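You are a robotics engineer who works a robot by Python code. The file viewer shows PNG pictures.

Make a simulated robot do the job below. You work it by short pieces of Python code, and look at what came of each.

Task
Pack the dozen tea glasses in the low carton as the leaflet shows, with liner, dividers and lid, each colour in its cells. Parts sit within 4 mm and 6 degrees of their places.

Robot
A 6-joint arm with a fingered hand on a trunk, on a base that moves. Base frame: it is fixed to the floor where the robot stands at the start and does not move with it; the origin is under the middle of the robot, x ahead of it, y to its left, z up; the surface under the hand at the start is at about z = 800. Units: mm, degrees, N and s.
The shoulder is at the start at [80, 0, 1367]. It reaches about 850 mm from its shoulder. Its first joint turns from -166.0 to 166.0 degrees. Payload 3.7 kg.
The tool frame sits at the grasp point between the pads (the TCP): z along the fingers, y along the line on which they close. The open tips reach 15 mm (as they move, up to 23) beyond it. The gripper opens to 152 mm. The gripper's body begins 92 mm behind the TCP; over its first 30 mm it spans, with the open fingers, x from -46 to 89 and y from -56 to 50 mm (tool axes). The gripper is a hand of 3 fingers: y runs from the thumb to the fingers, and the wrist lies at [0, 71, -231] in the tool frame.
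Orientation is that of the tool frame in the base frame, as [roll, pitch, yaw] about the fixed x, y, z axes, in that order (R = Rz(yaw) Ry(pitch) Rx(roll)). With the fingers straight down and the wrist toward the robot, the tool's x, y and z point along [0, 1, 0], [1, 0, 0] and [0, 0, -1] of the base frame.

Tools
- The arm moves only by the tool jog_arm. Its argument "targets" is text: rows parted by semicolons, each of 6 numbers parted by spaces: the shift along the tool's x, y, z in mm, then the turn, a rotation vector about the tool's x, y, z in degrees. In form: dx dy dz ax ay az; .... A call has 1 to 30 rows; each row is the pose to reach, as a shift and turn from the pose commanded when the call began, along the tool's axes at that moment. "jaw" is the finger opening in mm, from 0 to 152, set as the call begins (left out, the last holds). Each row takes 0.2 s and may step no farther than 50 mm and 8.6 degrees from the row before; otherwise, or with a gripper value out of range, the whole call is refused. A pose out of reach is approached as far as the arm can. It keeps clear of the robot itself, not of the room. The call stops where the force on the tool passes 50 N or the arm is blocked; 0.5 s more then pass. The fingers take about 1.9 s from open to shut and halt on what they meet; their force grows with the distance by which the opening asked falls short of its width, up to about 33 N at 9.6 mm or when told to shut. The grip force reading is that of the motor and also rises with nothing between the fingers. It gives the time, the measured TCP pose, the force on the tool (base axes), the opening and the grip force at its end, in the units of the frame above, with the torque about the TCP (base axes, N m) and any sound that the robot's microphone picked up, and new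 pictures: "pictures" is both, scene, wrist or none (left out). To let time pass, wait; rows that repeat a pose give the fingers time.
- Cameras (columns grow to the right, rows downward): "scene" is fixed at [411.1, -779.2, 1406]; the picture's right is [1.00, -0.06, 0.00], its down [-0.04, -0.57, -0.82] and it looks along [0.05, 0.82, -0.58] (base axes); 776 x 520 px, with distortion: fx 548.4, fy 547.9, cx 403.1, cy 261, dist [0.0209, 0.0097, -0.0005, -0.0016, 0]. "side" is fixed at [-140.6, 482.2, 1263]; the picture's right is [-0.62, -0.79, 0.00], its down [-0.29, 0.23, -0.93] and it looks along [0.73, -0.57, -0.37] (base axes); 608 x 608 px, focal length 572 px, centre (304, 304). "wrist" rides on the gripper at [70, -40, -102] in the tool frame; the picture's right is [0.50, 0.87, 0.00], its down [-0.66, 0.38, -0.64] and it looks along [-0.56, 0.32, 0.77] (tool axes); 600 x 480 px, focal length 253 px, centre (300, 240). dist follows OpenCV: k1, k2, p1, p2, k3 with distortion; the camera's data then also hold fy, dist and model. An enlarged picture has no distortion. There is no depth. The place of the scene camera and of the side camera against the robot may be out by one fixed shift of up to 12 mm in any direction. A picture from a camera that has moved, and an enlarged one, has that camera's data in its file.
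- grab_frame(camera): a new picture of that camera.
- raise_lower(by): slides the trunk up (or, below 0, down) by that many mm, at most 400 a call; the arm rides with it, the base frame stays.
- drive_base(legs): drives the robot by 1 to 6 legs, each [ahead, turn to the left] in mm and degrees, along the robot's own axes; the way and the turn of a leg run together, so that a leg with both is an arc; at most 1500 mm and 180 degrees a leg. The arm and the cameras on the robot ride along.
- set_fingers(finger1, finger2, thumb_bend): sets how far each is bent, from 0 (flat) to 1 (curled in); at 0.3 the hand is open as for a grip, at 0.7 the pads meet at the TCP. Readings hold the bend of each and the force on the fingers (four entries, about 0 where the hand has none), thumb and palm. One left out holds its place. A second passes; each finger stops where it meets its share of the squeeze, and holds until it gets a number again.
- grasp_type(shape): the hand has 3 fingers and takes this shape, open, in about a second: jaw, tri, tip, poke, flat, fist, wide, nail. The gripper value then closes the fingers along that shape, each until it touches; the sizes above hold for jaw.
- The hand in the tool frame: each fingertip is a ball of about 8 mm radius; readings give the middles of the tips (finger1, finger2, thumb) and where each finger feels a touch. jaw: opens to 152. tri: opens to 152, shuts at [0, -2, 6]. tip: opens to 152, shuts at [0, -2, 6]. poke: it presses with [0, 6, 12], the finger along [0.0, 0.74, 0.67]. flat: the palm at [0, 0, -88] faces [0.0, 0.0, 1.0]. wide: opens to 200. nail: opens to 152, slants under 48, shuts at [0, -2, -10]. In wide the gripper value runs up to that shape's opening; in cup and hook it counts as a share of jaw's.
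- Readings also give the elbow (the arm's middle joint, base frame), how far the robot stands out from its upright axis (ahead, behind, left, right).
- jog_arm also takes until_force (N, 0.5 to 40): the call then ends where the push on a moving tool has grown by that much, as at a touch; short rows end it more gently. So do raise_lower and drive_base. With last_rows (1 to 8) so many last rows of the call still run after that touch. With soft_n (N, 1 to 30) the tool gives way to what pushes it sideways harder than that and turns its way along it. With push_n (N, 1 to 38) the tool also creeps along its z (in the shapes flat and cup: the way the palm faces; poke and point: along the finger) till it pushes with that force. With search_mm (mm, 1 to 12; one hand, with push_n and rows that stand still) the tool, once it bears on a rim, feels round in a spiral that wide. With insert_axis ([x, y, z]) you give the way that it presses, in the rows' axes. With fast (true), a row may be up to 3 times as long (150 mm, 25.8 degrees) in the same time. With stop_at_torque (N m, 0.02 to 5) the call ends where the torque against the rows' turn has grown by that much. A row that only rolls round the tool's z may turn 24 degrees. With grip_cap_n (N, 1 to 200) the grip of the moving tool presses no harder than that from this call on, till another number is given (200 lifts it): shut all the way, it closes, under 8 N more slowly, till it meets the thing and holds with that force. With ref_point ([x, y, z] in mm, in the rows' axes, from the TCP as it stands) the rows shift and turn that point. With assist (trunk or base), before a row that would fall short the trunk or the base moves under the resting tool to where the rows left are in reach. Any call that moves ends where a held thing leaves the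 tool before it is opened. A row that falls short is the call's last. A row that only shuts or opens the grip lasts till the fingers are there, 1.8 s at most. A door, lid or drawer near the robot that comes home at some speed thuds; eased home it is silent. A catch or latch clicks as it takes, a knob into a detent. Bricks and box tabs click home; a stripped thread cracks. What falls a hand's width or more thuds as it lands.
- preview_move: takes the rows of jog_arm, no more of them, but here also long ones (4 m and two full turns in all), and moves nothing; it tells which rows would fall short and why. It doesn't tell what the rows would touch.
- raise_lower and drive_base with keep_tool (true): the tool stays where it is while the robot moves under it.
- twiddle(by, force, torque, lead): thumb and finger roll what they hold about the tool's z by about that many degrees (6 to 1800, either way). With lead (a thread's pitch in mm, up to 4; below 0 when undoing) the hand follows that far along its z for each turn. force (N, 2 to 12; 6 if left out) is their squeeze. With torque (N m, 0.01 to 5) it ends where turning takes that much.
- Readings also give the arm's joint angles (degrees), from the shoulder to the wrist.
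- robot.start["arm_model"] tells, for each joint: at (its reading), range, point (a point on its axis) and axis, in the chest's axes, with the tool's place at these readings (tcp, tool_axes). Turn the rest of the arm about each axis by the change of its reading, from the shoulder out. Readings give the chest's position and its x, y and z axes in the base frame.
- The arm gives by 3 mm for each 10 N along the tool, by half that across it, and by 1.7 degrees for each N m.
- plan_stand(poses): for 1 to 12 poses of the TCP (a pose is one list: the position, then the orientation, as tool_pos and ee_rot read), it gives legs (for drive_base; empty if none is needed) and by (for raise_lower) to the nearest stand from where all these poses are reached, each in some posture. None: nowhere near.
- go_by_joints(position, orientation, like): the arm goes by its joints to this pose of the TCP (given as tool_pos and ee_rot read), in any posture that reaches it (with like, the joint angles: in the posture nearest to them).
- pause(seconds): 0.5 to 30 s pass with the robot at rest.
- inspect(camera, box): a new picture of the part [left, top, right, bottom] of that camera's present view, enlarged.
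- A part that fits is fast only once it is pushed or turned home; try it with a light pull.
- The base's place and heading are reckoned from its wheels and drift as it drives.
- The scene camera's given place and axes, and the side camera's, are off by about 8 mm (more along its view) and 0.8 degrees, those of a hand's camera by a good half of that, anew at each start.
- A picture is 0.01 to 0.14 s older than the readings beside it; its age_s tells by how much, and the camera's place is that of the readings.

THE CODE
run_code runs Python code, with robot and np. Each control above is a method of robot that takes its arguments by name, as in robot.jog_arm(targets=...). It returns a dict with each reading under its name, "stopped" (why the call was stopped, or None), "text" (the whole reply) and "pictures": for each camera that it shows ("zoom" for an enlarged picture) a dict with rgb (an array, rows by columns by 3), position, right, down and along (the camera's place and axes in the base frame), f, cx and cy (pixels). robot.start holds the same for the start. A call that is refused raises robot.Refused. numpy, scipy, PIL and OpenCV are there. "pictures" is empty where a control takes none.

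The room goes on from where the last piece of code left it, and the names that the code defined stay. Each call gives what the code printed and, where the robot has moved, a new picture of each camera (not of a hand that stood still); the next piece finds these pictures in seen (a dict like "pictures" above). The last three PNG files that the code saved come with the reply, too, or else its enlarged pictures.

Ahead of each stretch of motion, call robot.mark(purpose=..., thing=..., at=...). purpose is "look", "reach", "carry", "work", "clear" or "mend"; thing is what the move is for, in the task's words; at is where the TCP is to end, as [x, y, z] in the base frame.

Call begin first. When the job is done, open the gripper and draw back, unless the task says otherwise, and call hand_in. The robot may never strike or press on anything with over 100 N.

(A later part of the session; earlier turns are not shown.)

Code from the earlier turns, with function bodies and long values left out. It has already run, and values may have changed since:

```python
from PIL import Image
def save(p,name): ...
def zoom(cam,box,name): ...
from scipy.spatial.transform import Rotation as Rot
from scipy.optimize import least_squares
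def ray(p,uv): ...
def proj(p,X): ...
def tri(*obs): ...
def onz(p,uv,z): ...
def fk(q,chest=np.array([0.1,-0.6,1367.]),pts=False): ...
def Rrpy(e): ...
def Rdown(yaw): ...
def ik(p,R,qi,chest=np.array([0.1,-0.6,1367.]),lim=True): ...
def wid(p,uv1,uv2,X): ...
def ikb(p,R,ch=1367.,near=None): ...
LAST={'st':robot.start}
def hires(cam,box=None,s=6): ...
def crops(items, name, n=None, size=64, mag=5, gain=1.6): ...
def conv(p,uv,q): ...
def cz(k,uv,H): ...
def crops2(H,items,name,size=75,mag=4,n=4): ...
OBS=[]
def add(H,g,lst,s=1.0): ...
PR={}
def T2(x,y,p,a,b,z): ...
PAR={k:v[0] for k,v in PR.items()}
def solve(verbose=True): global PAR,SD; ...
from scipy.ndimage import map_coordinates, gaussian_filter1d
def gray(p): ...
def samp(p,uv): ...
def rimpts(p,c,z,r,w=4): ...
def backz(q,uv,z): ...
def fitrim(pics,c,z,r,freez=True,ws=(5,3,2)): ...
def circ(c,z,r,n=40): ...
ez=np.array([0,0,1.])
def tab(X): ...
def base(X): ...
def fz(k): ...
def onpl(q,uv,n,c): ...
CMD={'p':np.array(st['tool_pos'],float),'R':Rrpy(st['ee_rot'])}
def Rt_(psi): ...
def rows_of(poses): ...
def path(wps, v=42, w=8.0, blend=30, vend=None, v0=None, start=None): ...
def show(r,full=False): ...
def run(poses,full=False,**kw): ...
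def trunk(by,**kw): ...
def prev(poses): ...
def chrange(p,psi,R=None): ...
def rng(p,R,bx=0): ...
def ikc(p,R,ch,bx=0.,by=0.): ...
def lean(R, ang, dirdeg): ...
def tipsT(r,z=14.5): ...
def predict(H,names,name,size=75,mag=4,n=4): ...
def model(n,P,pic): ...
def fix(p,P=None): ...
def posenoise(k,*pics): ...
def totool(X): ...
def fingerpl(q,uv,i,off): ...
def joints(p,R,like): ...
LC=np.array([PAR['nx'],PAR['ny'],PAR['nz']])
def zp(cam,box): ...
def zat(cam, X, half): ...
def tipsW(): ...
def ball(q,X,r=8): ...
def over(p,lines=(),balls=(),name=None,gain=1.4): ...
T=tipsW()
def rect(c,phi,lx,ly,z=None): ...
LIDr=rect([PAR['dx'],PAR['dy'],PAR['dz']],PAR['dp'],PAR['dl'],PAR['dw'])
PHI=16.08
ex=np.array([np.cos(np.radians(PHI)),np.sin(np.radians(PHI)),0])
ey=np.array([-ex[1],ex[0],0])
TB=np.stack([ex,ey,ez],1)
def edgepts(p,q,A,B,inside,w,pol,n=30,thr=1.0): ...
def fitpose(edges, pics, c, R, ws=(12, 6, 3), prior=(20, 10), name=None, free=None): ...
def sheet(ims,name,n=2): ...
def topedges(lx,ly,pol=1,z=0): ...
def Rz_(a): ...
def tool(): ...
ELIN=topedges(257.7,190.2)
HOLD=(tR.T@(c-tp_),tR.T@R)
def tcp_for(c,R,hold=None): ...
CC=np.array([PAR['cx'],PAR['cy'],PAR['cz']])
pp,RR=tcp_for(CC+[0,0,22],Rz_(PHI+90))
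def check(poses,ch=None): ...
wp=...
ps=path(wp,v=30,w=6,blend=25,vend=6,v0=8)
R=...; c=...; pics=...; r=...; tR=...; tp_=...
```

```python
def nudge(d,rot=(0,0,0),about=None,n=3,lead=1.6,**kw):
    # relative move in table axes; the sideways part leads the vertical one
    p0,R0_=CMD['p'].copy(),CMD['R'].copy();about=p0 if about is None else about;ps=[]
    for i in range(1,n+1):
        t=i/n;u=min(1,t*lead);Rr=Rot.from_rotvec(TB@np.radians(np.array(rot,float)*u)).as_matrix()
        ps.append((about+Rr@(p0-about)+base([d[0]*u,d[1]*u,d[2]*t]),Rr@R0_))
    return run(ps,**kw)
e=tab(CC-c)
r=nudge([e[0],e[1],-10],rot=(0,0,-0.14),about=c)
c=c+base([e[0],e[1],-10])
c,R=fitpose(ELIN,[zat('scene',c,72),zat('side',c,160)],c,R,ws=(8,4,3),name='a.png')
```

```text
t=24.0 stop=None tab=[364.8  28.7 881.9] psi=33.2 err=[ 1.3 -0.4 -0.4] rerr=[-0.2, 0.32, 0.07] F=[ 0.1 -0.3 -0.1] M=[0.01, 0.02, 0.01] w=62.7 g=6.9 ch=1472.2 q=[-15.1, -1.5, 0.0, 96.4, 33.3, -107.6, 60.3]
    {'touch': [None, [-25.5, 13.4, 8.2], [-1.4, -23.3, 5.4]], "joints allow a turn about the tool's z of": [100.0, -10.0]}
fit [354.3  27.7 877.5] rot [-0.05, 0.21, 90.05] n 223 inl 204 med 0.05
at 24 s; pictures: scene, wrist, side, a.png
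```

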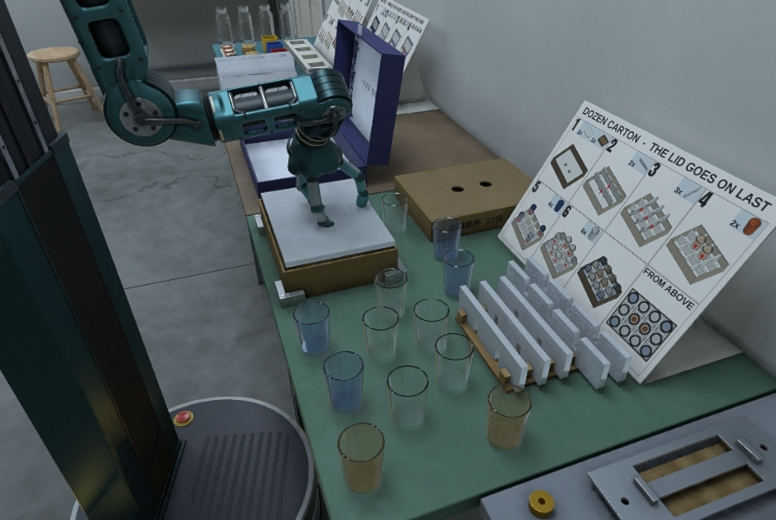

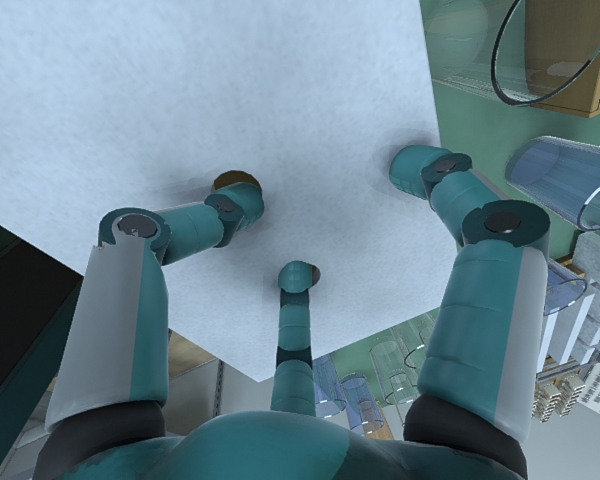

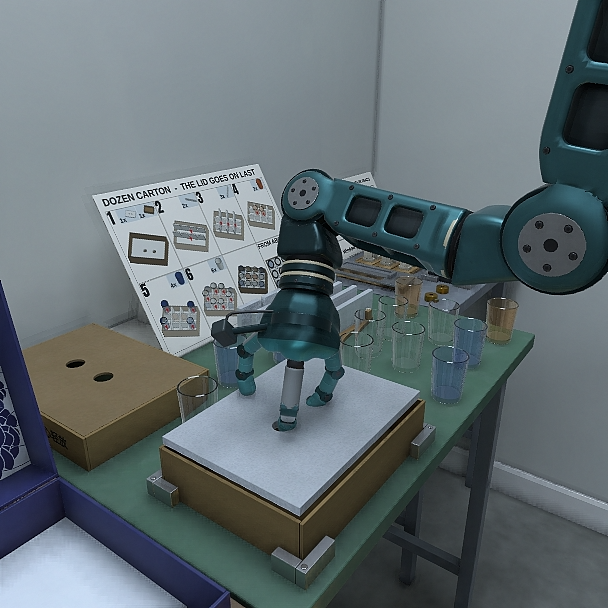

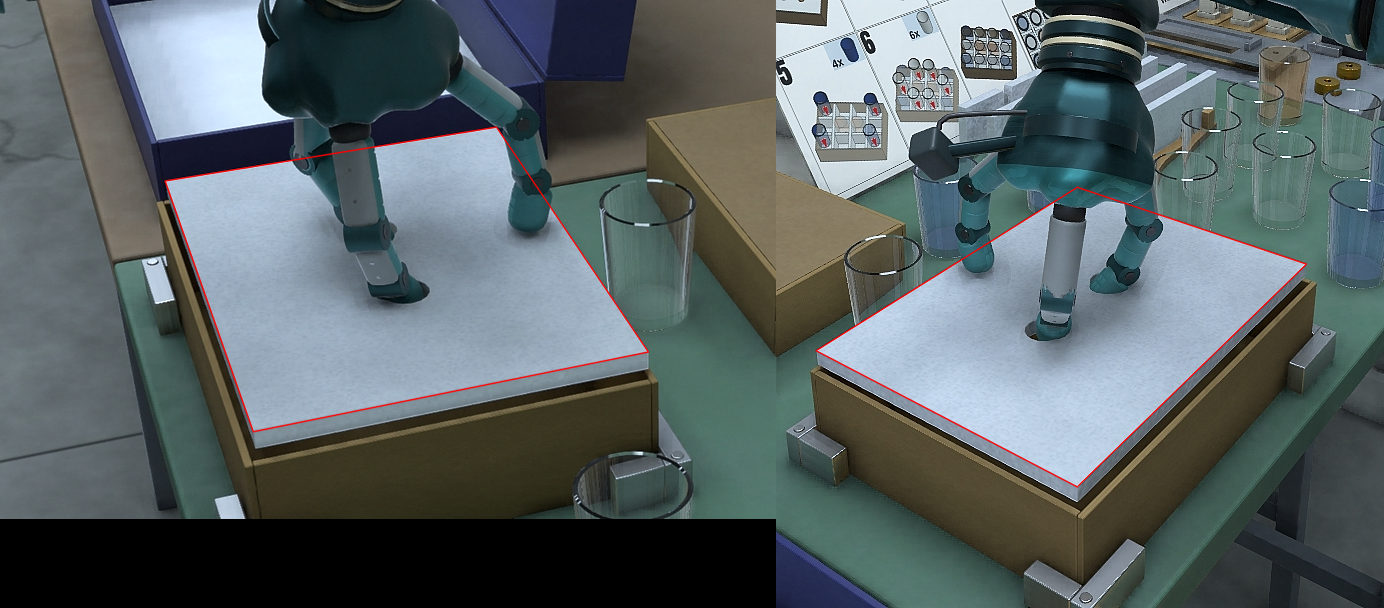

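```python
e=tab(CC-c)
r=nudge([e[0],e[1],-11],n=4,lead=4,until_force=2.5)
c=c+base([e[0],e[1],-11])
c,R=fitpose(ELIN,[zat('scene',c,72),zat('side',c,160)],c,R,ws=(8,4,3),name='a.png')
```

```text
t=25.2 stop=None tab=[363.   27.2 873. ] psi=33.3 err=[ 1.1 -0.9  1.7] rerr=[-0.31, -0.23, 0.12] F=[-0.2 -0.2  0. ] M=[-0.02, 0.01, -0.02] w=62.7 g=7.2 ch=1472.2 q=[-15.1, -2.0, 0.0, 94.6, 32.7, -105.3, 58.8]
    {'touch': [None, [-25.9, 13.2, 7.5], [-1.8, -24.0, 4.6]], "joints allow a turn about the tool's z of": [100.0, -20.0]}
fit [352.6  27.  867.1] rot [-0.55, 0.08, 90.02] n 222 inl 211 med 0.04
at 25 s; pictures: scene, wrist, side, a.png
```

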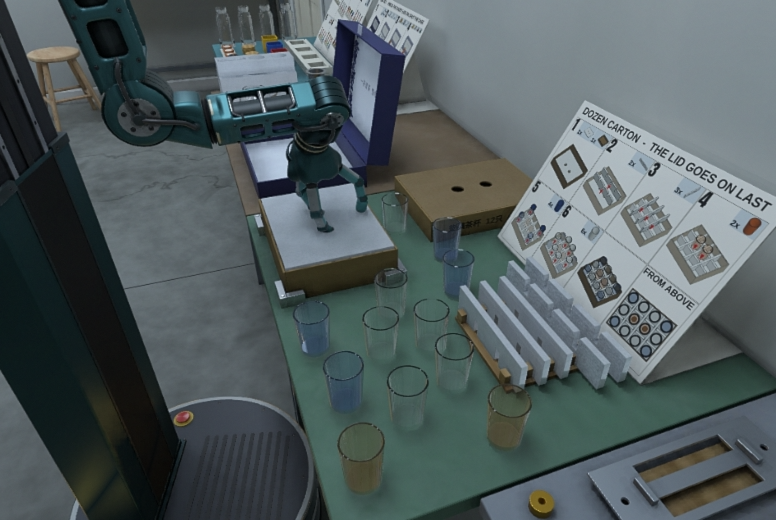

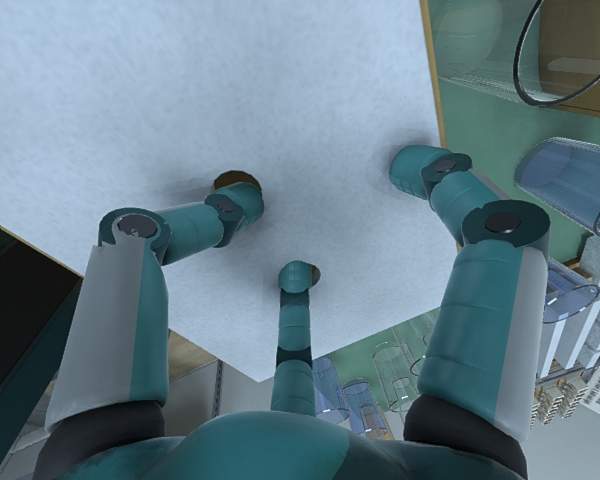

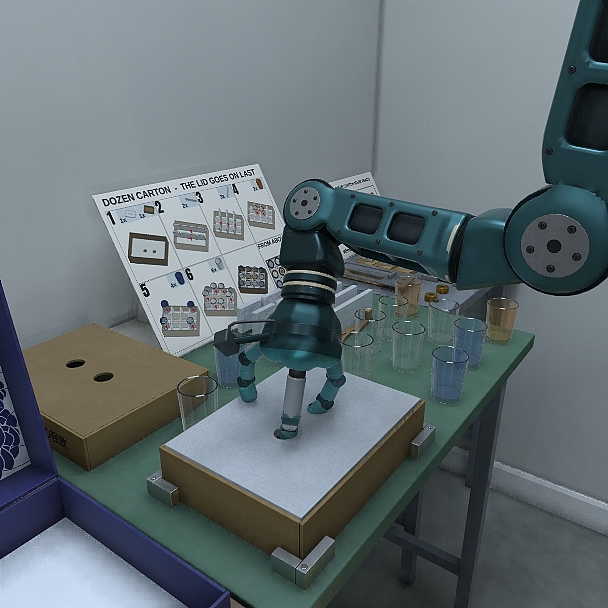

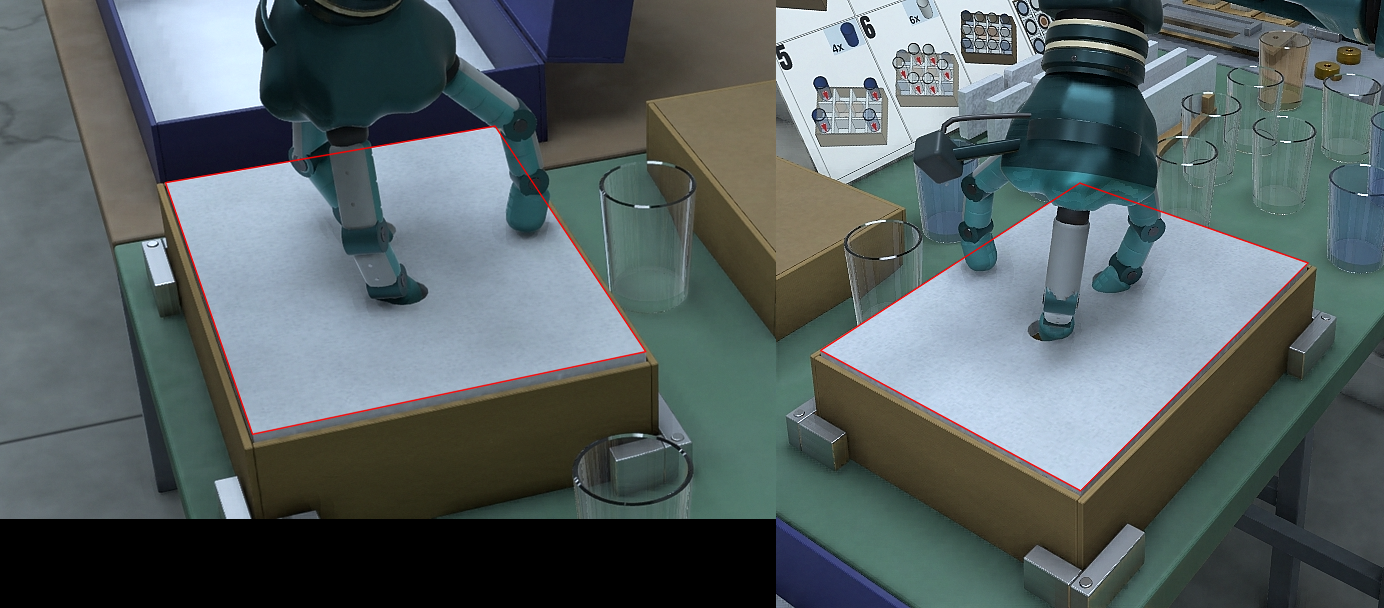

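```python
p0=CMD['p'].copy()
r=run([(p0+base([0,-0.2,-z]),CMD['R']) for z in (5,10,15,20,25,30,35,40,45,48,51,53,55)],until_force=3,full=True)
c=c+[0,0,r['tool_pos'][2]-873.0]
c,R=fitpose(ELIN,[zat('scene',c+[0,0,20],72),zat('side',c+[0,0,20],160)],c,R,ws=(6,4,3),name='a.png')
```

```text
t=28.0 stop=stopped in row 12: the force on the tool changed by as much as was asked; the commanded pose now lies on the row's line, as far along as the tool got tab=[364.5  28.3 825.2] psi=33.3 err=[0. 0. 0.] rerr=[0.0, 0.0, 0.0] F=[ 0.9 -0.4  1.1] M=[0.13, 0.02, -0.03] w=63.7 g=7.0 ch=1472.3 q=[-15.0, -0.4, 0.0, 82.4, 31.7, -96.4, 52.9]
    {'touch': [None, [-23.5, 12.8, 8.1], [-1.6, -25.8, 10.0]], "joints allow a turn about the tool's z of": [100.0, -240.0], 'stopped in row 12': "the force on the tool changed by as much as was asked; the commanded pose now lies on the row's line, as far along as the tool got"}
    bend [0.42, 0.58, 0.62] ff [0.0, 6.2, 0.1, 0.0, 7.4, 0.0] tips [[53.3, 31.3, 5.9], [-26.1, 14.4, 7.9], [0.1, -27.1, 8.6]]
time: 28.0
tool_pos: [342.4, 128.1, 825.2]
ee_rot: [174.1, -7.4, 49.4]
force: [1.0, -0.1, 1.1]
wrist_torque: [0.12, 0.06, -0.03]
width: 63.7
gripper_force: 7.0
shape: fingers
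bend: [0.42, 0.58, 0.62]
finger forces: [0.0, 6.2, 0.1, 0.0, 7.4, 0.0]
fingertips: [[53.3, 31.3, 5.9], [-26.1, 14.4, 7.9], [0.1, -27.1, 8.6]]
touch: [-, [-23.5, 12.8, 8.1], [-1.6, -25.8, 10.0]]
joint angles: [-15.0, -0.4, 0.0
fit [354.4  25.3 818.4] rot [-1.05, 0.93, 90.08] n 137 inl 96 med 0.32
at 28 s; pictures: scene, wrist, side, a.png
```

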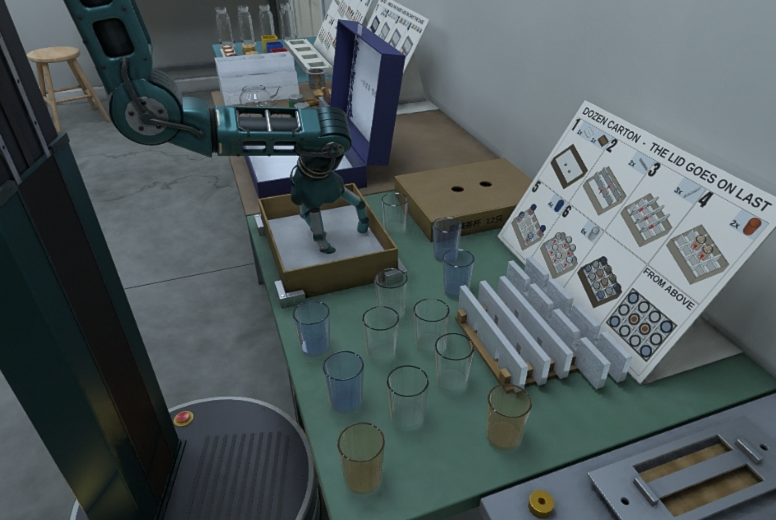

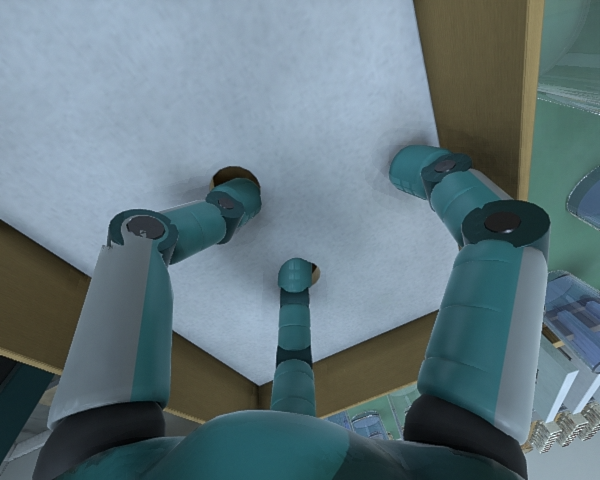

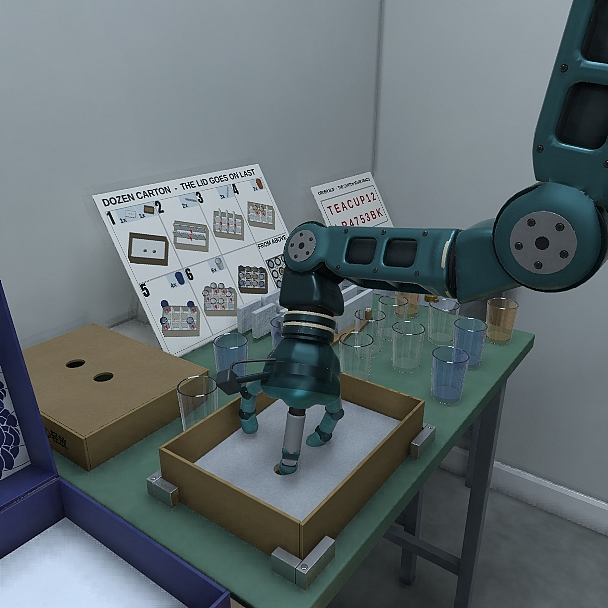

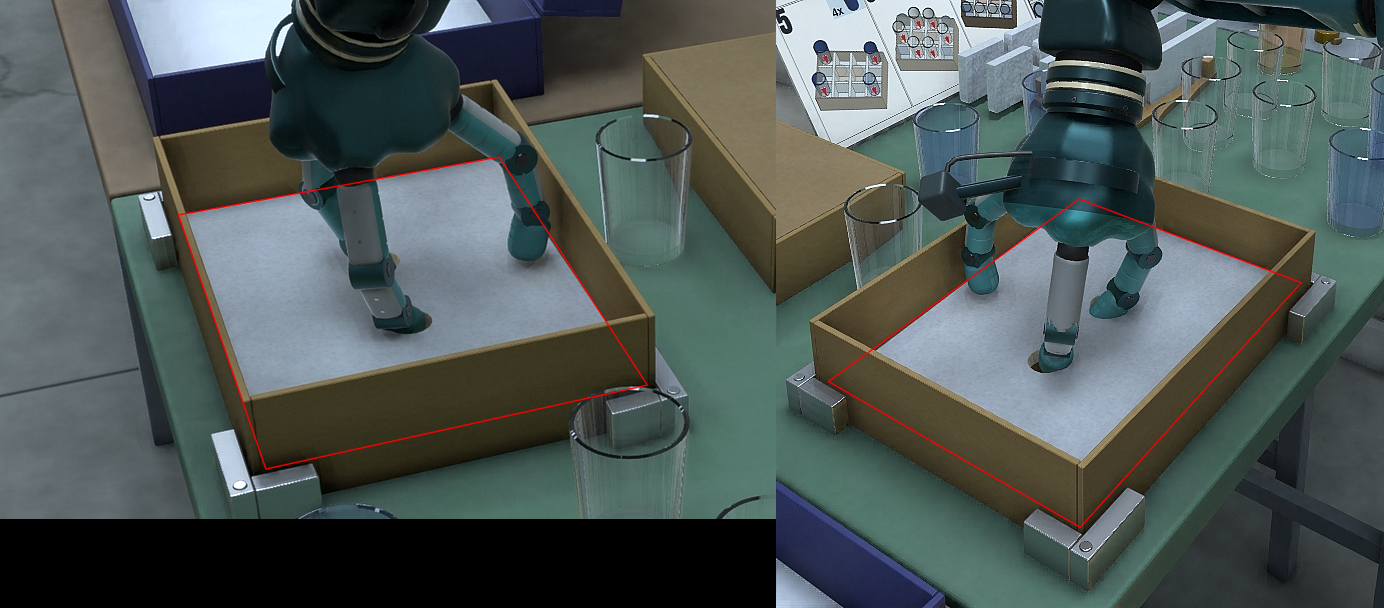

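```python
r=nudge([-0.8,-0.3,-2.5],n=1,full=True)
robot.mark(purpose='clear',thing='liner',at=[float(v) for v in CMD['p']+[0,0,80]])
r=show(robot.set_fingers(finger2=0.555,thumb_bend=0.555),True)
print(tab(tipsW()))
ELIN2=[e+(cams,) for e,cams in zip(ELIN,[('scene','side','wrist'),('wrist',),('side','wrist'),('scene','wrist')])]
c,R=fitpose(ELIN2,[zat('scene',c+[0,0,20],72),zat('side',c+[0,0,20],160),zp('wrist',[0,0,600,480])],CC*[1,1,0]+[0,0,813.2],Rz_(PHI+90),ws=(8,4,3),name='a.png')
```

```text
t=28.7 stop=None tab=[363.4  26.9 824. ] psi=33.1 err=[-0.3 -1.   1.3] rerr=[-0.22, -0.03, -0.23] F=[ 1.7 -0.5  3.7] M=[-0.1, 0.07, -0.08] w=63.9 g=8.7 ch=1472.2 q=[-15.0, -0.5, 0.0, 82.2, 31.5, -96.1, 52.8]
    {'touch': [None, [-26.9, 12.3, 11.1], [-1.4, -26.6, 7.2]], "joints allow a turn about the tool's z of": [100.0, -240.0]}
    bend [0.42, 0.58, 0.6] ff [0.1, 10.6, 0.0, 0.0, 6.9, 0.0] tips [[53.3, 31.3, 5.9], [-26.1, 14.4, 7.9], [0.5, -27.7, 7.0]]
t=30.0 stop=None tab=[362.8  27.5 827.1] psi=32.9 err=[-0.9 -0.5  4.4] rerr=[0.36, -0.0, -0.36] F=[0.1 1.1 9. ] M=[0.27, 0.25, -0.01] w=70.9 g=6.4 ch=1472.0 q=[-14.7, -0.4, 0.0, 82.5, 32.0, -96.6, 52.8]
    {'mean force': [2.08, 0.82, 5.22], 'touch': [None, [-27.9, 13.3, 12.2], [-5.2, -39.8, 17.5]]}
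    bend [0.42, 0.55, 0.58] ff [0.1, 2.9, 0.0, 0.1, 8.8, 0.1] tips [[53.3, 31.3, 5.9], [-30.8, 17.6, 9.5], [-0.2, -35.6, 8.9]]
[[424.7  29.8 831.4]
 [348.1  -4.  815.4]
 [345.2  57.3 814.9]]
fit [350.6  29.7 814.2] rot [-0.51, 0.38, 89.7] n 141 inl 122 med 0.18
at 30 s; pictures: scene, wrist, side, a.png
```

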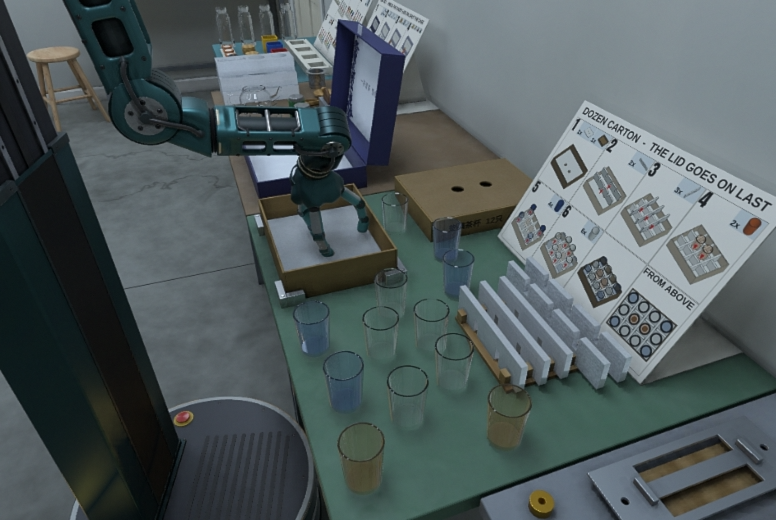

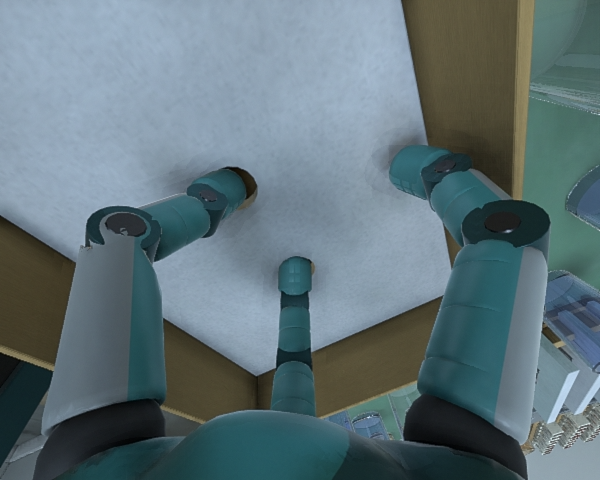

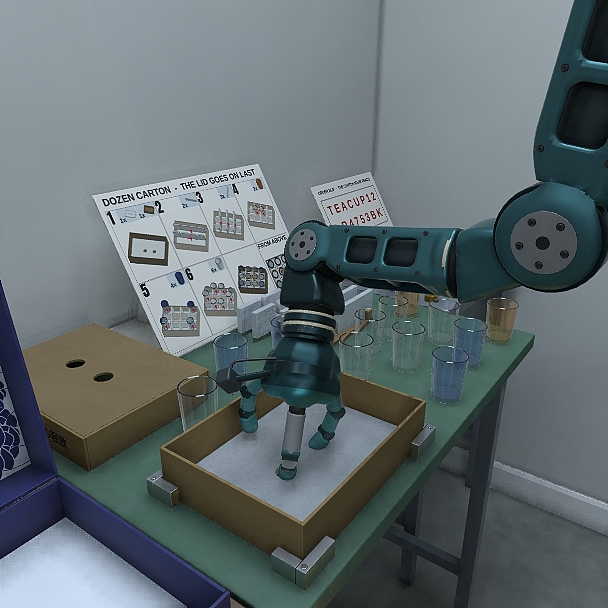

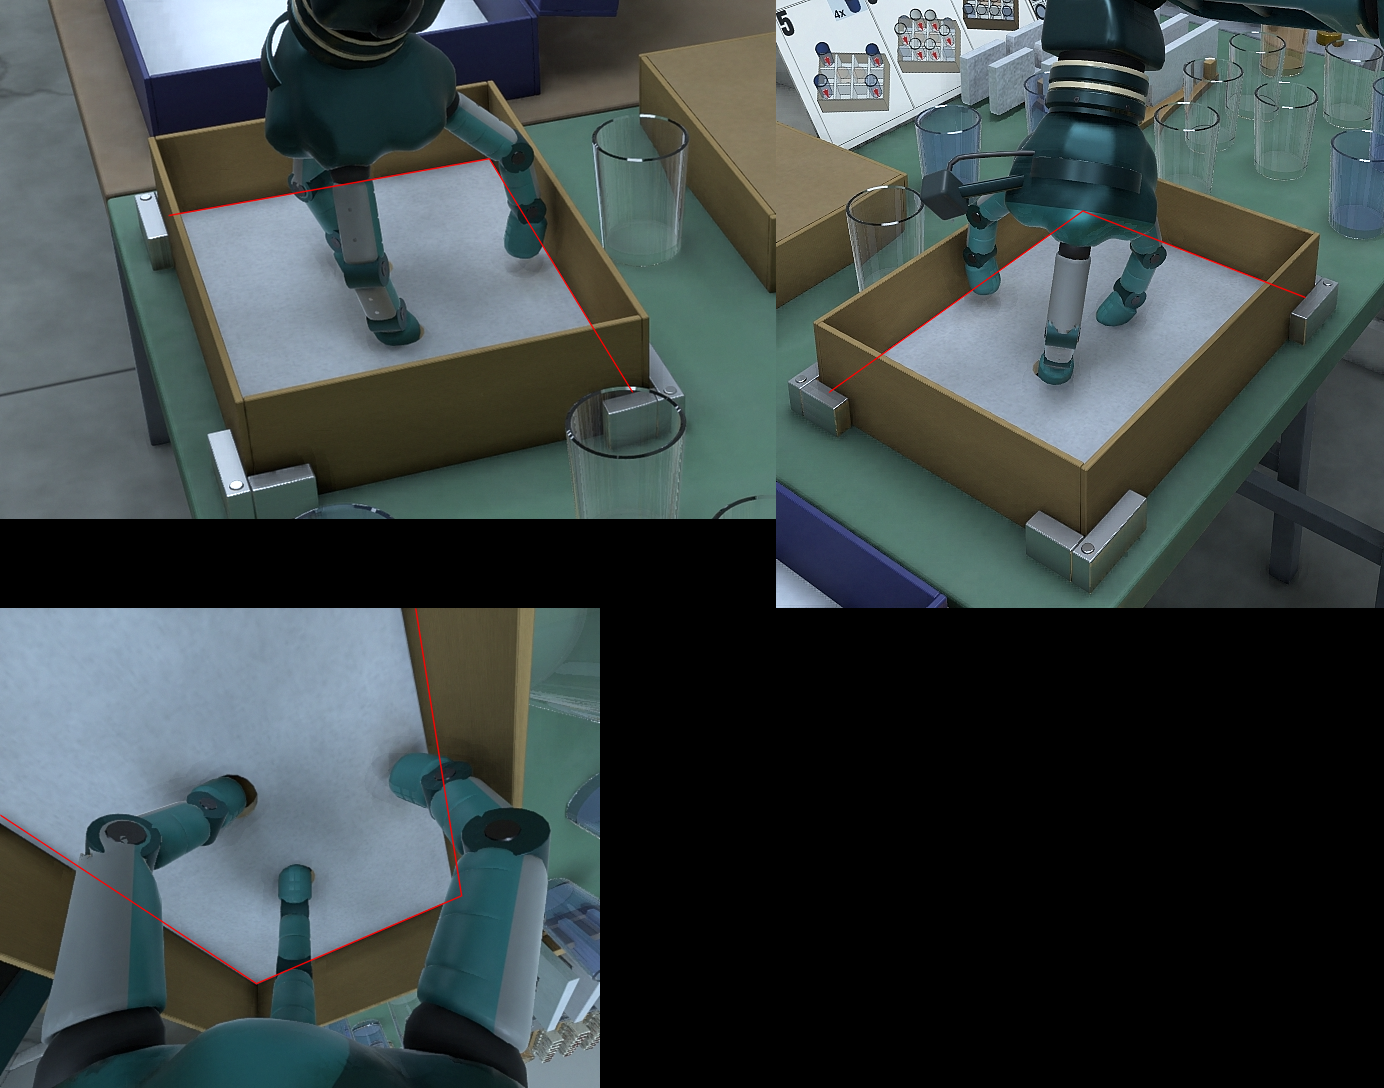

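```python
p0=CMD['p'].copy()
ps=path([(p0+[0,0,50],CMD['R']),(p0+base([25,-15,105]),CMD['R'])],v=30,v0=5,blend=15)
check(ps);r=run(ps,full=True)
c=CC*[1,1,0]+[0,0,813.2]
pics=[zat('scene',c+[0,0,20],72),zat('side',c+[0,0,20],160),zp('wrist',[0,0,600,480])]
c,R=fitpose(ELIN2,pics,c,Rz_(PHI+90),ws=(8,4,3),name='a.png')
HW3=hires('wrist',[0,0,600,440],s=4);posenoise('P3',HW3)
g=predict(HW3,['carA','carB','carC','carD','scrB','scrC','lid2','s1an','s1bn','l2an','lfBLi','lfTL'],'b.png',size=100,mag=3)
```

```text
rows 5 bad [4] jump [] [[86, -99, 55, 1130], [93, -104, 58, 1130], [97, -109, 60, 1130], [100, -114, 62, 1132], [102, -116, 63, 1133]] [102, -116, 63, 1133]
t=31.5 stop=None tab=[385.7  14.6 921.7] psi=33.2 err=[-2.9  1.7 -6. ] rerr=[0.06, 0.28, -0.07] F=[ 0.2 -0.4  0.6] M=[-0.02, -0.03, 0.0] w=71.2 g=0.0 ch=1472.2 q=[-12.4, 2.1, 0.0, 100.8, 34.6, -115.4, 62.7]
    {'out of reach, approached as far as the arm can': 'row 5 (row 5: joint 5 at its end (1 is at the shoulder); short by 6.0 mm and 0.0 degrees)', "joints allow a turn about the tool's z of": [110.0, 0.0]}
    bend [0.42, 0.55, 0.55] ff [0.0, 0.0, 0.1, 0.0, 0.0, 0.0] tips [[53.3, 31.3, 5.9], [-31.8, 18.5, 5.9], [-0.2, -37.3, 6.0]]
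fit [351.6  28.6 814.1] rot [-0.11, 0.06, 90.02] n 172 inl 151 med 0.23
at 32 s; pictures: scene, wrist, side, a.png, b.png
```

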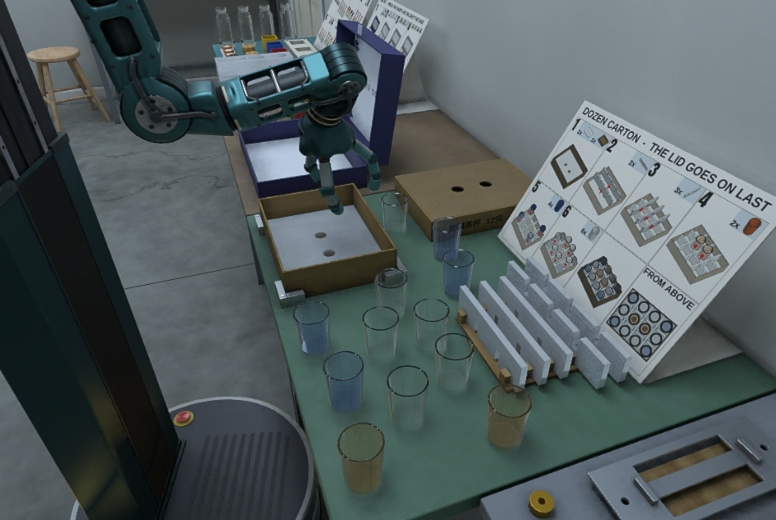

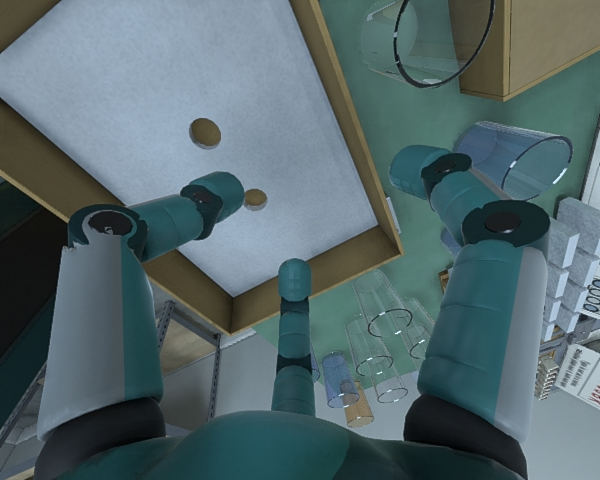

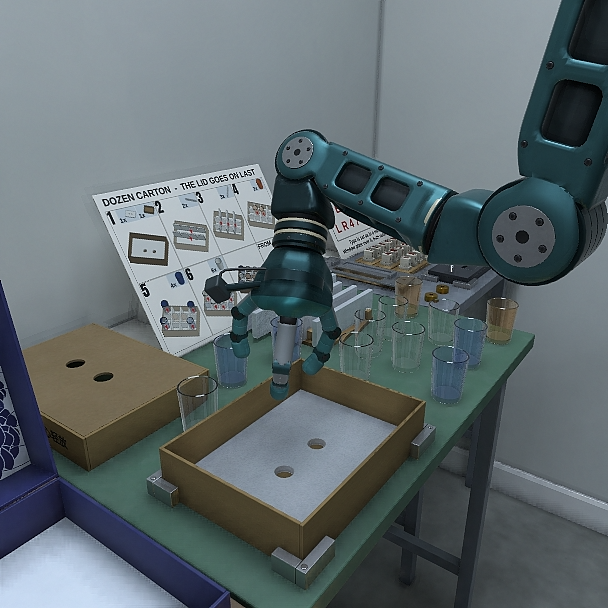

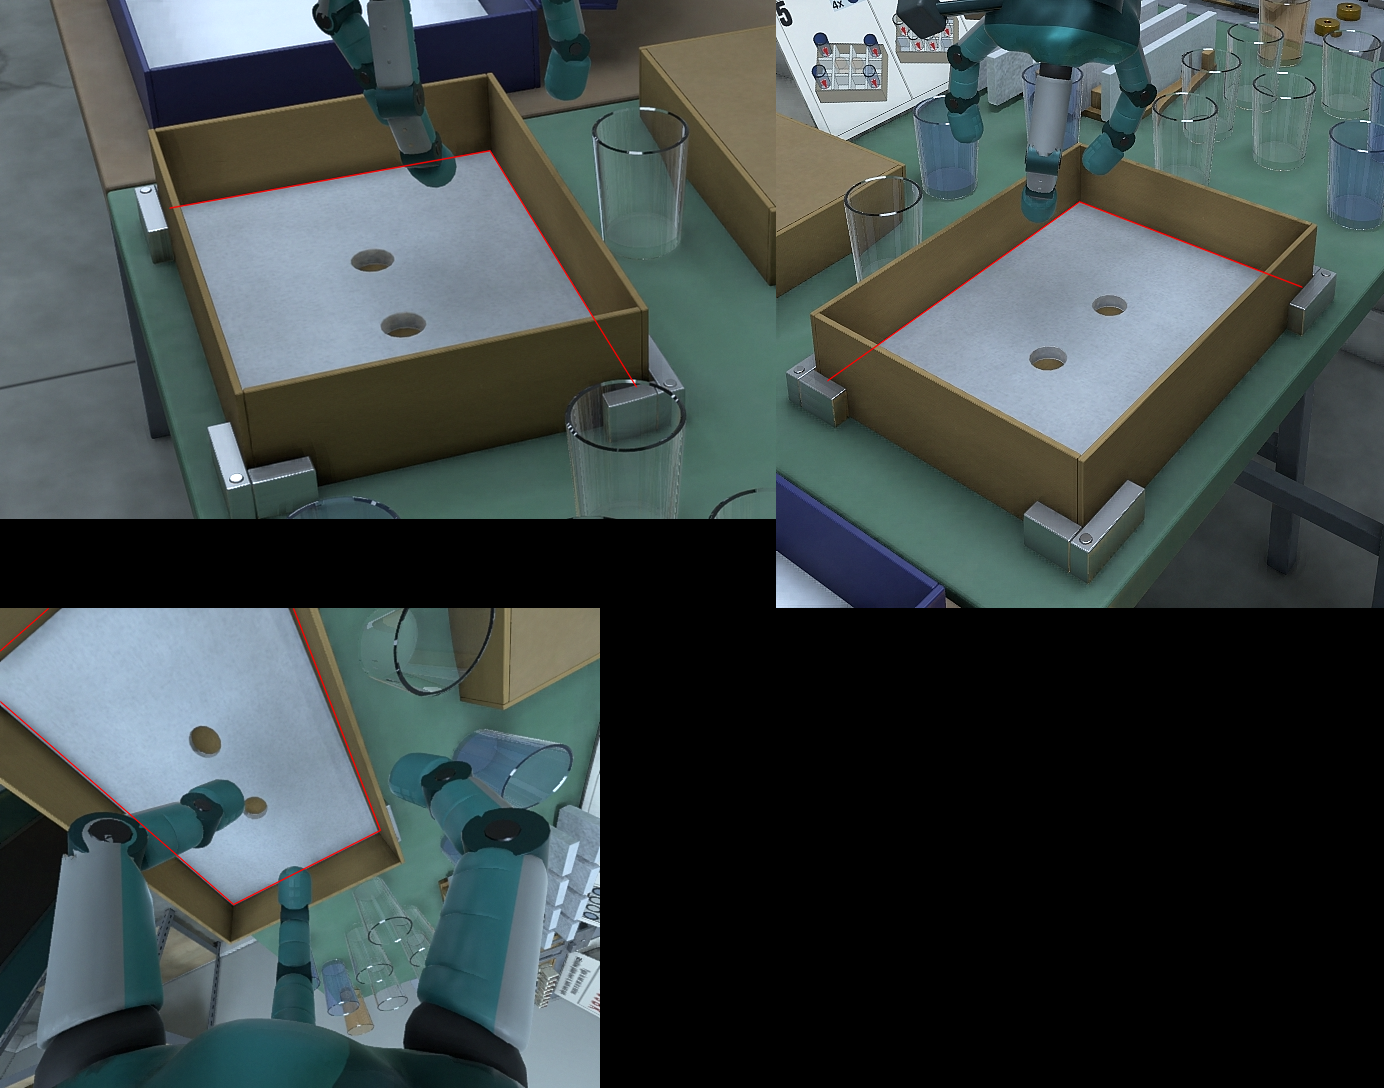

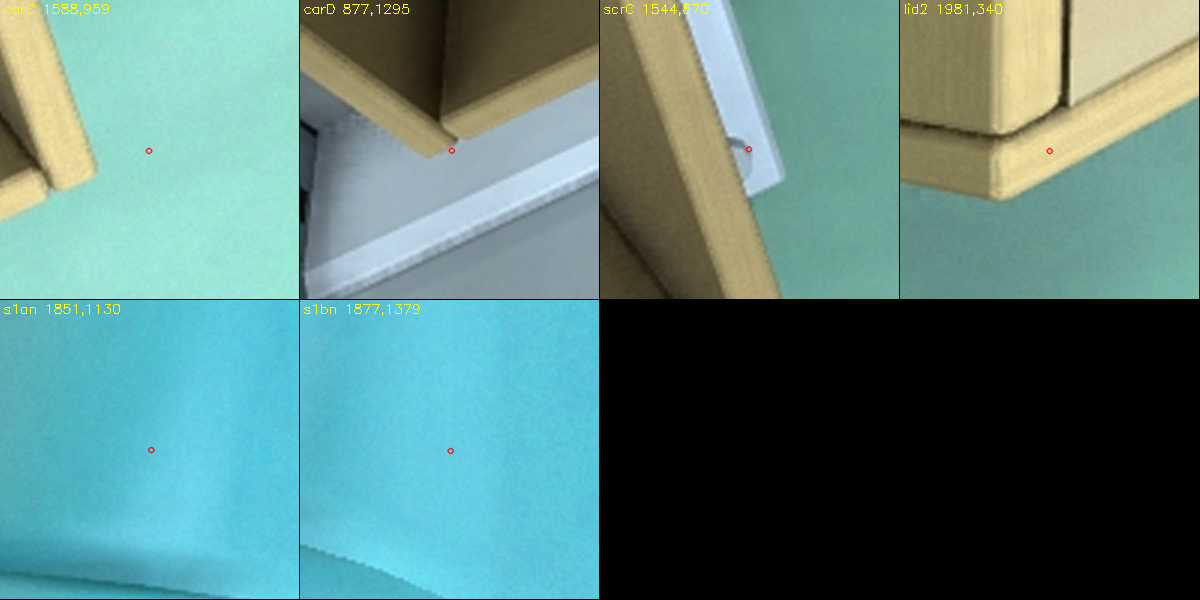

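```python
CMD['p']=CMD['p']+base([-2.9,1.7,-6.0])
LINP=(c.copy(),R.copy())
add(HW3,g,[('carC','carC',99,173),('carD','carD',428,158),('lid2','lid2',999,199),('lid2','lii2',1068,104)],0.8)
PS4=zat('scene',CMD['p'],50);PD4=zat('side',CMD['p']+[0,0,20],70)
T=tipsW();over(PS4,[],T,'a.png');over(PD4,[],T,'b.png')
PAR0=dict(PAR)
solve()
g=predict(HW3,['l2an','l1an','l2bn','l1bn','lfBLi','lib2','lid1','flrD'],'c.png',size=100,mag=3)
```

```text
rms 0.81 [('wrist', 'lii2', [-1.8, 1.4]), ('side', 'lid2', [-2.5, -3.5]), ('wrist', 'carC', [4.3, -0.3]), ('wrist', 'lid2', [1.7, -3.6]), ('wrist', 'lii2', [-5.4, 3.4])]
scenet0=-3.81(2.0) scener0=0.15(0.0) scenet1=7.69(1.6) scener1=0.83(0.1) scenet2=8.13(2.6) scener2=0.49(0.1) sidet0=-2.28(1.4) sider0=-0.66(0.0) sidet1=1.74(1.7) sider1=-0.10(0.1) sidet2=9.22(1.8) sider2=-0.20(0.0) wristt0=4.18(0.4) wristr0=-0.18(0.1) wristt1=-1.40(1.1) wristr1=-0.09(0.1) wristt2=0.51(1.4) wristr2=0.33(0.1) cx=329.69(0.6) cy=122.36(0.5) cp=16.02(0.1) cw=200.93(0.5) cl=268.85(0.6) cz=860.50(1.7) cf=800.42(1.8) sx=107.68(0.2) sy=141.58(0.3) sz=820.13(1.7) nx=641.62(0.4) ny=273.13(0.3) np=16.06(0.1) nw=191.45(0.4) nl=259.34(0.5) nz=856.00(1.7) nt=9.67(0.2) hp=67.58(0.3) dt=10.09(0.1) sl=191.90(0.4) ll=259.60(0.6) sdz=854.92(1.7) ldz=854.84(1.7) rd=-2.77(0.3) zd=-19.42(1.7) wd=8.49(0.2) zT=0.19(1.7) s1x=587.01(0.8) s1y=-176.89(0.9) s1p=16.02(0.1) s2x=621.54(0.8) s2y=-167.02(0.9) s2p=16.01(0.1) s3x=656.03(0.8) s3y=-157.07(0.9) s3p=16.03(0.1) l1x=690.51(0.9) l1y=-147.26(0.9) l1p=16.01(0.1) l2x=725.11(0.9) l2y=-137.40(0.9) l2p=16.02(0.1) lfTL_0=816.03(0.7) lfTL_1=179.15(0.7) lfTL_2=1061.89(1.8) lfBLi_0=678.04(0.5) lfBLi_1=129.89(0.5) lfBLi_2=808.52(1.7) dx=641.66(0.4) dy=272.95(0.4) dp=16.09(0.1) dw=210.40(0.5) dl=279.59(0.6) dz=845.87(1.7) dh=48.98(0.6) P0t0=-0.31(0.3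) P0r0=0.09(0.1) P0t1=0.02(0.3) P0r1=0.01(0.1) P0t2=0.20(0.3) P0r2=-0.01(0.1) P1t0=-0.57(0.4) P1r0=-0.01(0.1) P1t1=0.02(0.3) P1r1=0.03(0.1) P1t2=0.13(0.3) P1r2=-0.06(0.1) P2t0=0.31(0.4) P2r0=-0.02(0.1) P2t1=-0.32(0.4) P2r1=0.03(0.1) P2t2=-0.18(0.3) P2r2=-0.07(0.1) P3t0=0.56(0.5) P3r0=-0.07(0.1) P3t1=0.27(0.4) P3r1=0.04(0.1) P3t2=-0.13(0.3) P3r2=0.10(0.1)
at 32 s; pictures: a.png, b.png, c.png
```

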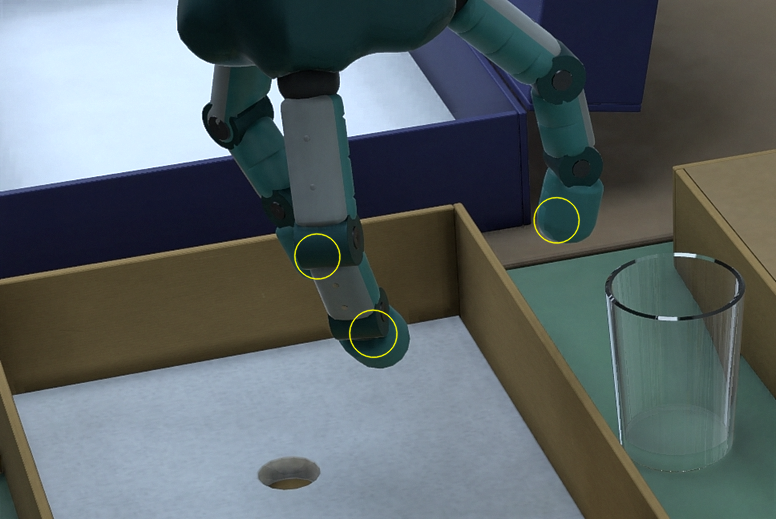

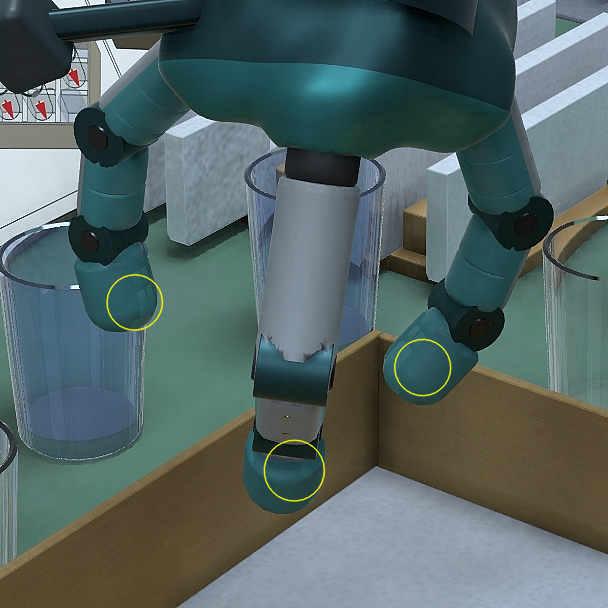

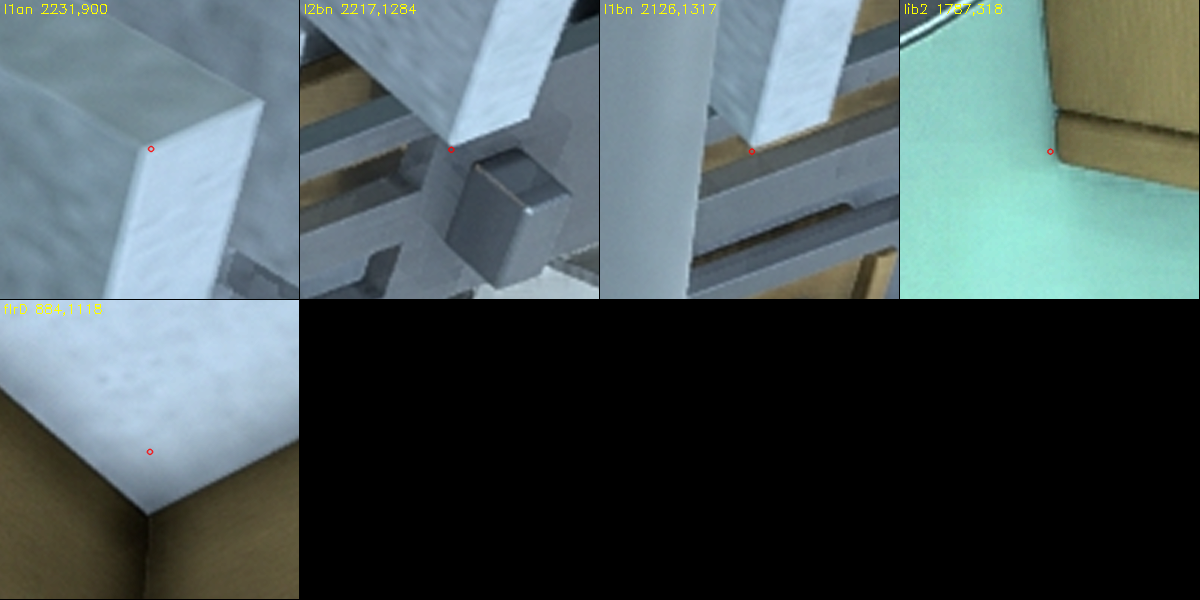

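```python
add(HW3,g,[('l1an','l1an',140,149),('l1an','l1af',265,100),('l2bn','l2bn',450,147),('l2bn','l2bf',530,119),('l1bn','l1bn',753,148),('l1bn','l1bf',831,122)],1.0)
OBS[:]=[o for o in OBS if o[1] not in('lii2','lii1','thT','f2T') and not(o[1]=='lid2' and o[0]['cam']=='side')]
PR['nz']=(858.2,0.8);PR['cf']=(804.0,1.2)
for k in('P0','P1','P2','P3'):
    for i in range(3): PR[k+f't{i}']=(0,0.7)
PS4['pk']=PD4['pk']='P3'
UF=np.array([[.866,.5,0],[-.866,.5,0],[0,-1,0]])
_m2=model
def model(n,P,pic):
    if n[0]=='H':
        _,key,i,sg=n.split(':');u=UF[int(i)];lat=np.array([-u[1],u[0],0]);s=pic['st']
        t=u*P[key+'r']+[0,0,P[key+'z']]+lat*int(sg)*P['wd' if key[-1]=='D' else 'wp']
        return Rrpy(s['ee_rot'])@t+np.array(s['tool_pos'])+np.array([P[pic['pk']+f't{j}'] for j in range(3)])
    return _m2(n,P,pic)
PR['wp']=(9.5,1)
def hp(key,r,z): PR[key+'r']=(r,10);PR[key+'z']=(z,10)
hp('P3f1D',70,-13);hp('P3f1P',68,-46);hp('P3f2D',53,-10);hp('P3f2P',60,-44);hp('P3thD',53,-10)
for k,v in PR.items(): PAR.setdefault(k,v[0])
for p,n,uv in [(PD4,'H:P3f1D:0:-1',(88,241)),(PD4,'H:P3f1P:0:-1',(97,138)),(PS4,'H:P3f1D:0:1',(581,168)),(PS4,'H:P3f1P:0:1',(562,80)),(PD4,'H:P3f2D:1:1',(480,328)),(PD4,'H:P3f2P:1:1',(526,223)),(PS4,'H:P3thD:2:-1',(277,210))]:
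    OBS.append((p,n,np.array(uv,float),1.2))
q=fix(HW3)
its=[(n,proj(q,model(n,PAR,HW3))) for n in ['H:P3f1D:0:-1','H:P3f1P:0:-1','H:P3thD:2:1']]
g=crops2(HW3,its,'a.png',size=200,mag=2,n=3)
solve()
```

```text
rms 0.53 [('wrist', 'carC', [2.5, 0.1])]
scenet0=-2.16(2.6) scener0=0.15(0.0) scenet1=6.35(1.0) scener1=0.74(0.1) scenet2=3.41(3.4) scener2=0.43(0.1) sidet0=-0.17(1.8) sider0=-0.66(0.0) sidet1=-0.86(0.9) sider1=-0.21(0.1) sidet2=6.58(2.4) sider2=-0.23(0.1) wristt0=4.09(0.4) wristr0=-0.18(0.1) wristt1=0.43(0.6) wristr1=-0.04(0.1) wristt2=-1.90(0.9) wristr2=0.26(0.1) cx=329.21(0.8) cy=121.61(0.7) cp=16.13(0.1) cw=201.53(0.6) cl=269.52(0.8) cz=862.85(0.7) cf=802.67(0.7) sx=107.99(0.3) sy=141.95(0.4) sz=822.37(0.7) nx=641.74(0.6) ny=273.36(0.5) np=16.17(0.1) nw=191.99(0.6) nl=260.10(0.8) nz=858.39(0.7) nt=9.73(0.2) hp=67.79(0.4) dt=10.14(0.1) sl=192.44(0.6) ll=260.27(0.8) sdz=857.24(0.7) ldz=857.16(0.7) rd=-2.52(0.3) zd=-22.12(0.9) wd=8.31(0.2) zT=-1.50(2.0) s1x=587.81(1.1) s1y=-177.99(1.3) s1p=16.14(0.1) s2x=622.42(1.1) s2y=-168.03(1.3) s2p=16.12(0.2) s3x=656.99(1.1) s3y=-157.99(1.3) s3p=16.14(0.2) l1x=691.50(1.1) l1y=-148.13(1.3) l1p=16.17(0.1) l2x=726.22(1.2) l2y=-138.14(1.3) l2p=16.13(0.1) lfTL_0=816.77(1.0) lfTL_1=179.41(0.9) lfTL_2=1064.83(1.0) lfBLi_0=678.53(0.7) lfBLi_1=129.82(0.7) lfBLi_2=810.77(0.7) dx=641.73(0.6) dy=273.06(0.5) dp=16.18(0.1) dw=211.13(0.6) dl=280.30(0.8) dz=848.49(0.7) dh=49.41(0.6) P0t0=-0.78(0.5) P0r0=0.11(0.1) P0t1=0.19(0.5) P0r1=-0.01(0.1) P0t2=0.32(0.4) P0r2=0.01(0.1) P1t0=-0.79(0.5) P1r0=-0.00(0.1) P1t1=0.05(0.4) P1r1=0.00(0.1) P1t2=0.20(0.4) P1r2=-0.04(0.1) P2t0=0.59(0.6) P2r0=0.01(0.1) P2t1=-0.40(0.6) P2r1=0.03(0.1) P2t2=-0.21(0.4) P2r2=-0.05(0.1) P3t0=0.98(0.7) P3r0=-0.06(0.1) P3t1=0.16(0.6) P3r1=0.06(0.1) P3t2=-0.00(0.4) P3r2=0.05(0.1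) wp=9.12(0.8) P3f1Dr=70.18(0.5) P3f1Dz=-15.31(1.0) P3f1Pr=69.38(0.7) P3f1Pz=-50.48(1.1) P3f2Dr=53.09(0.7) P3f2Dz=-9.89(1.0) P3f2Pr=61.97(0.9) P3f2Pz=-44.44(1.2) P3thDr=47.53(1.0) P3thDz=-14.56(1.1)
at 32 s; pictures: a.png
```

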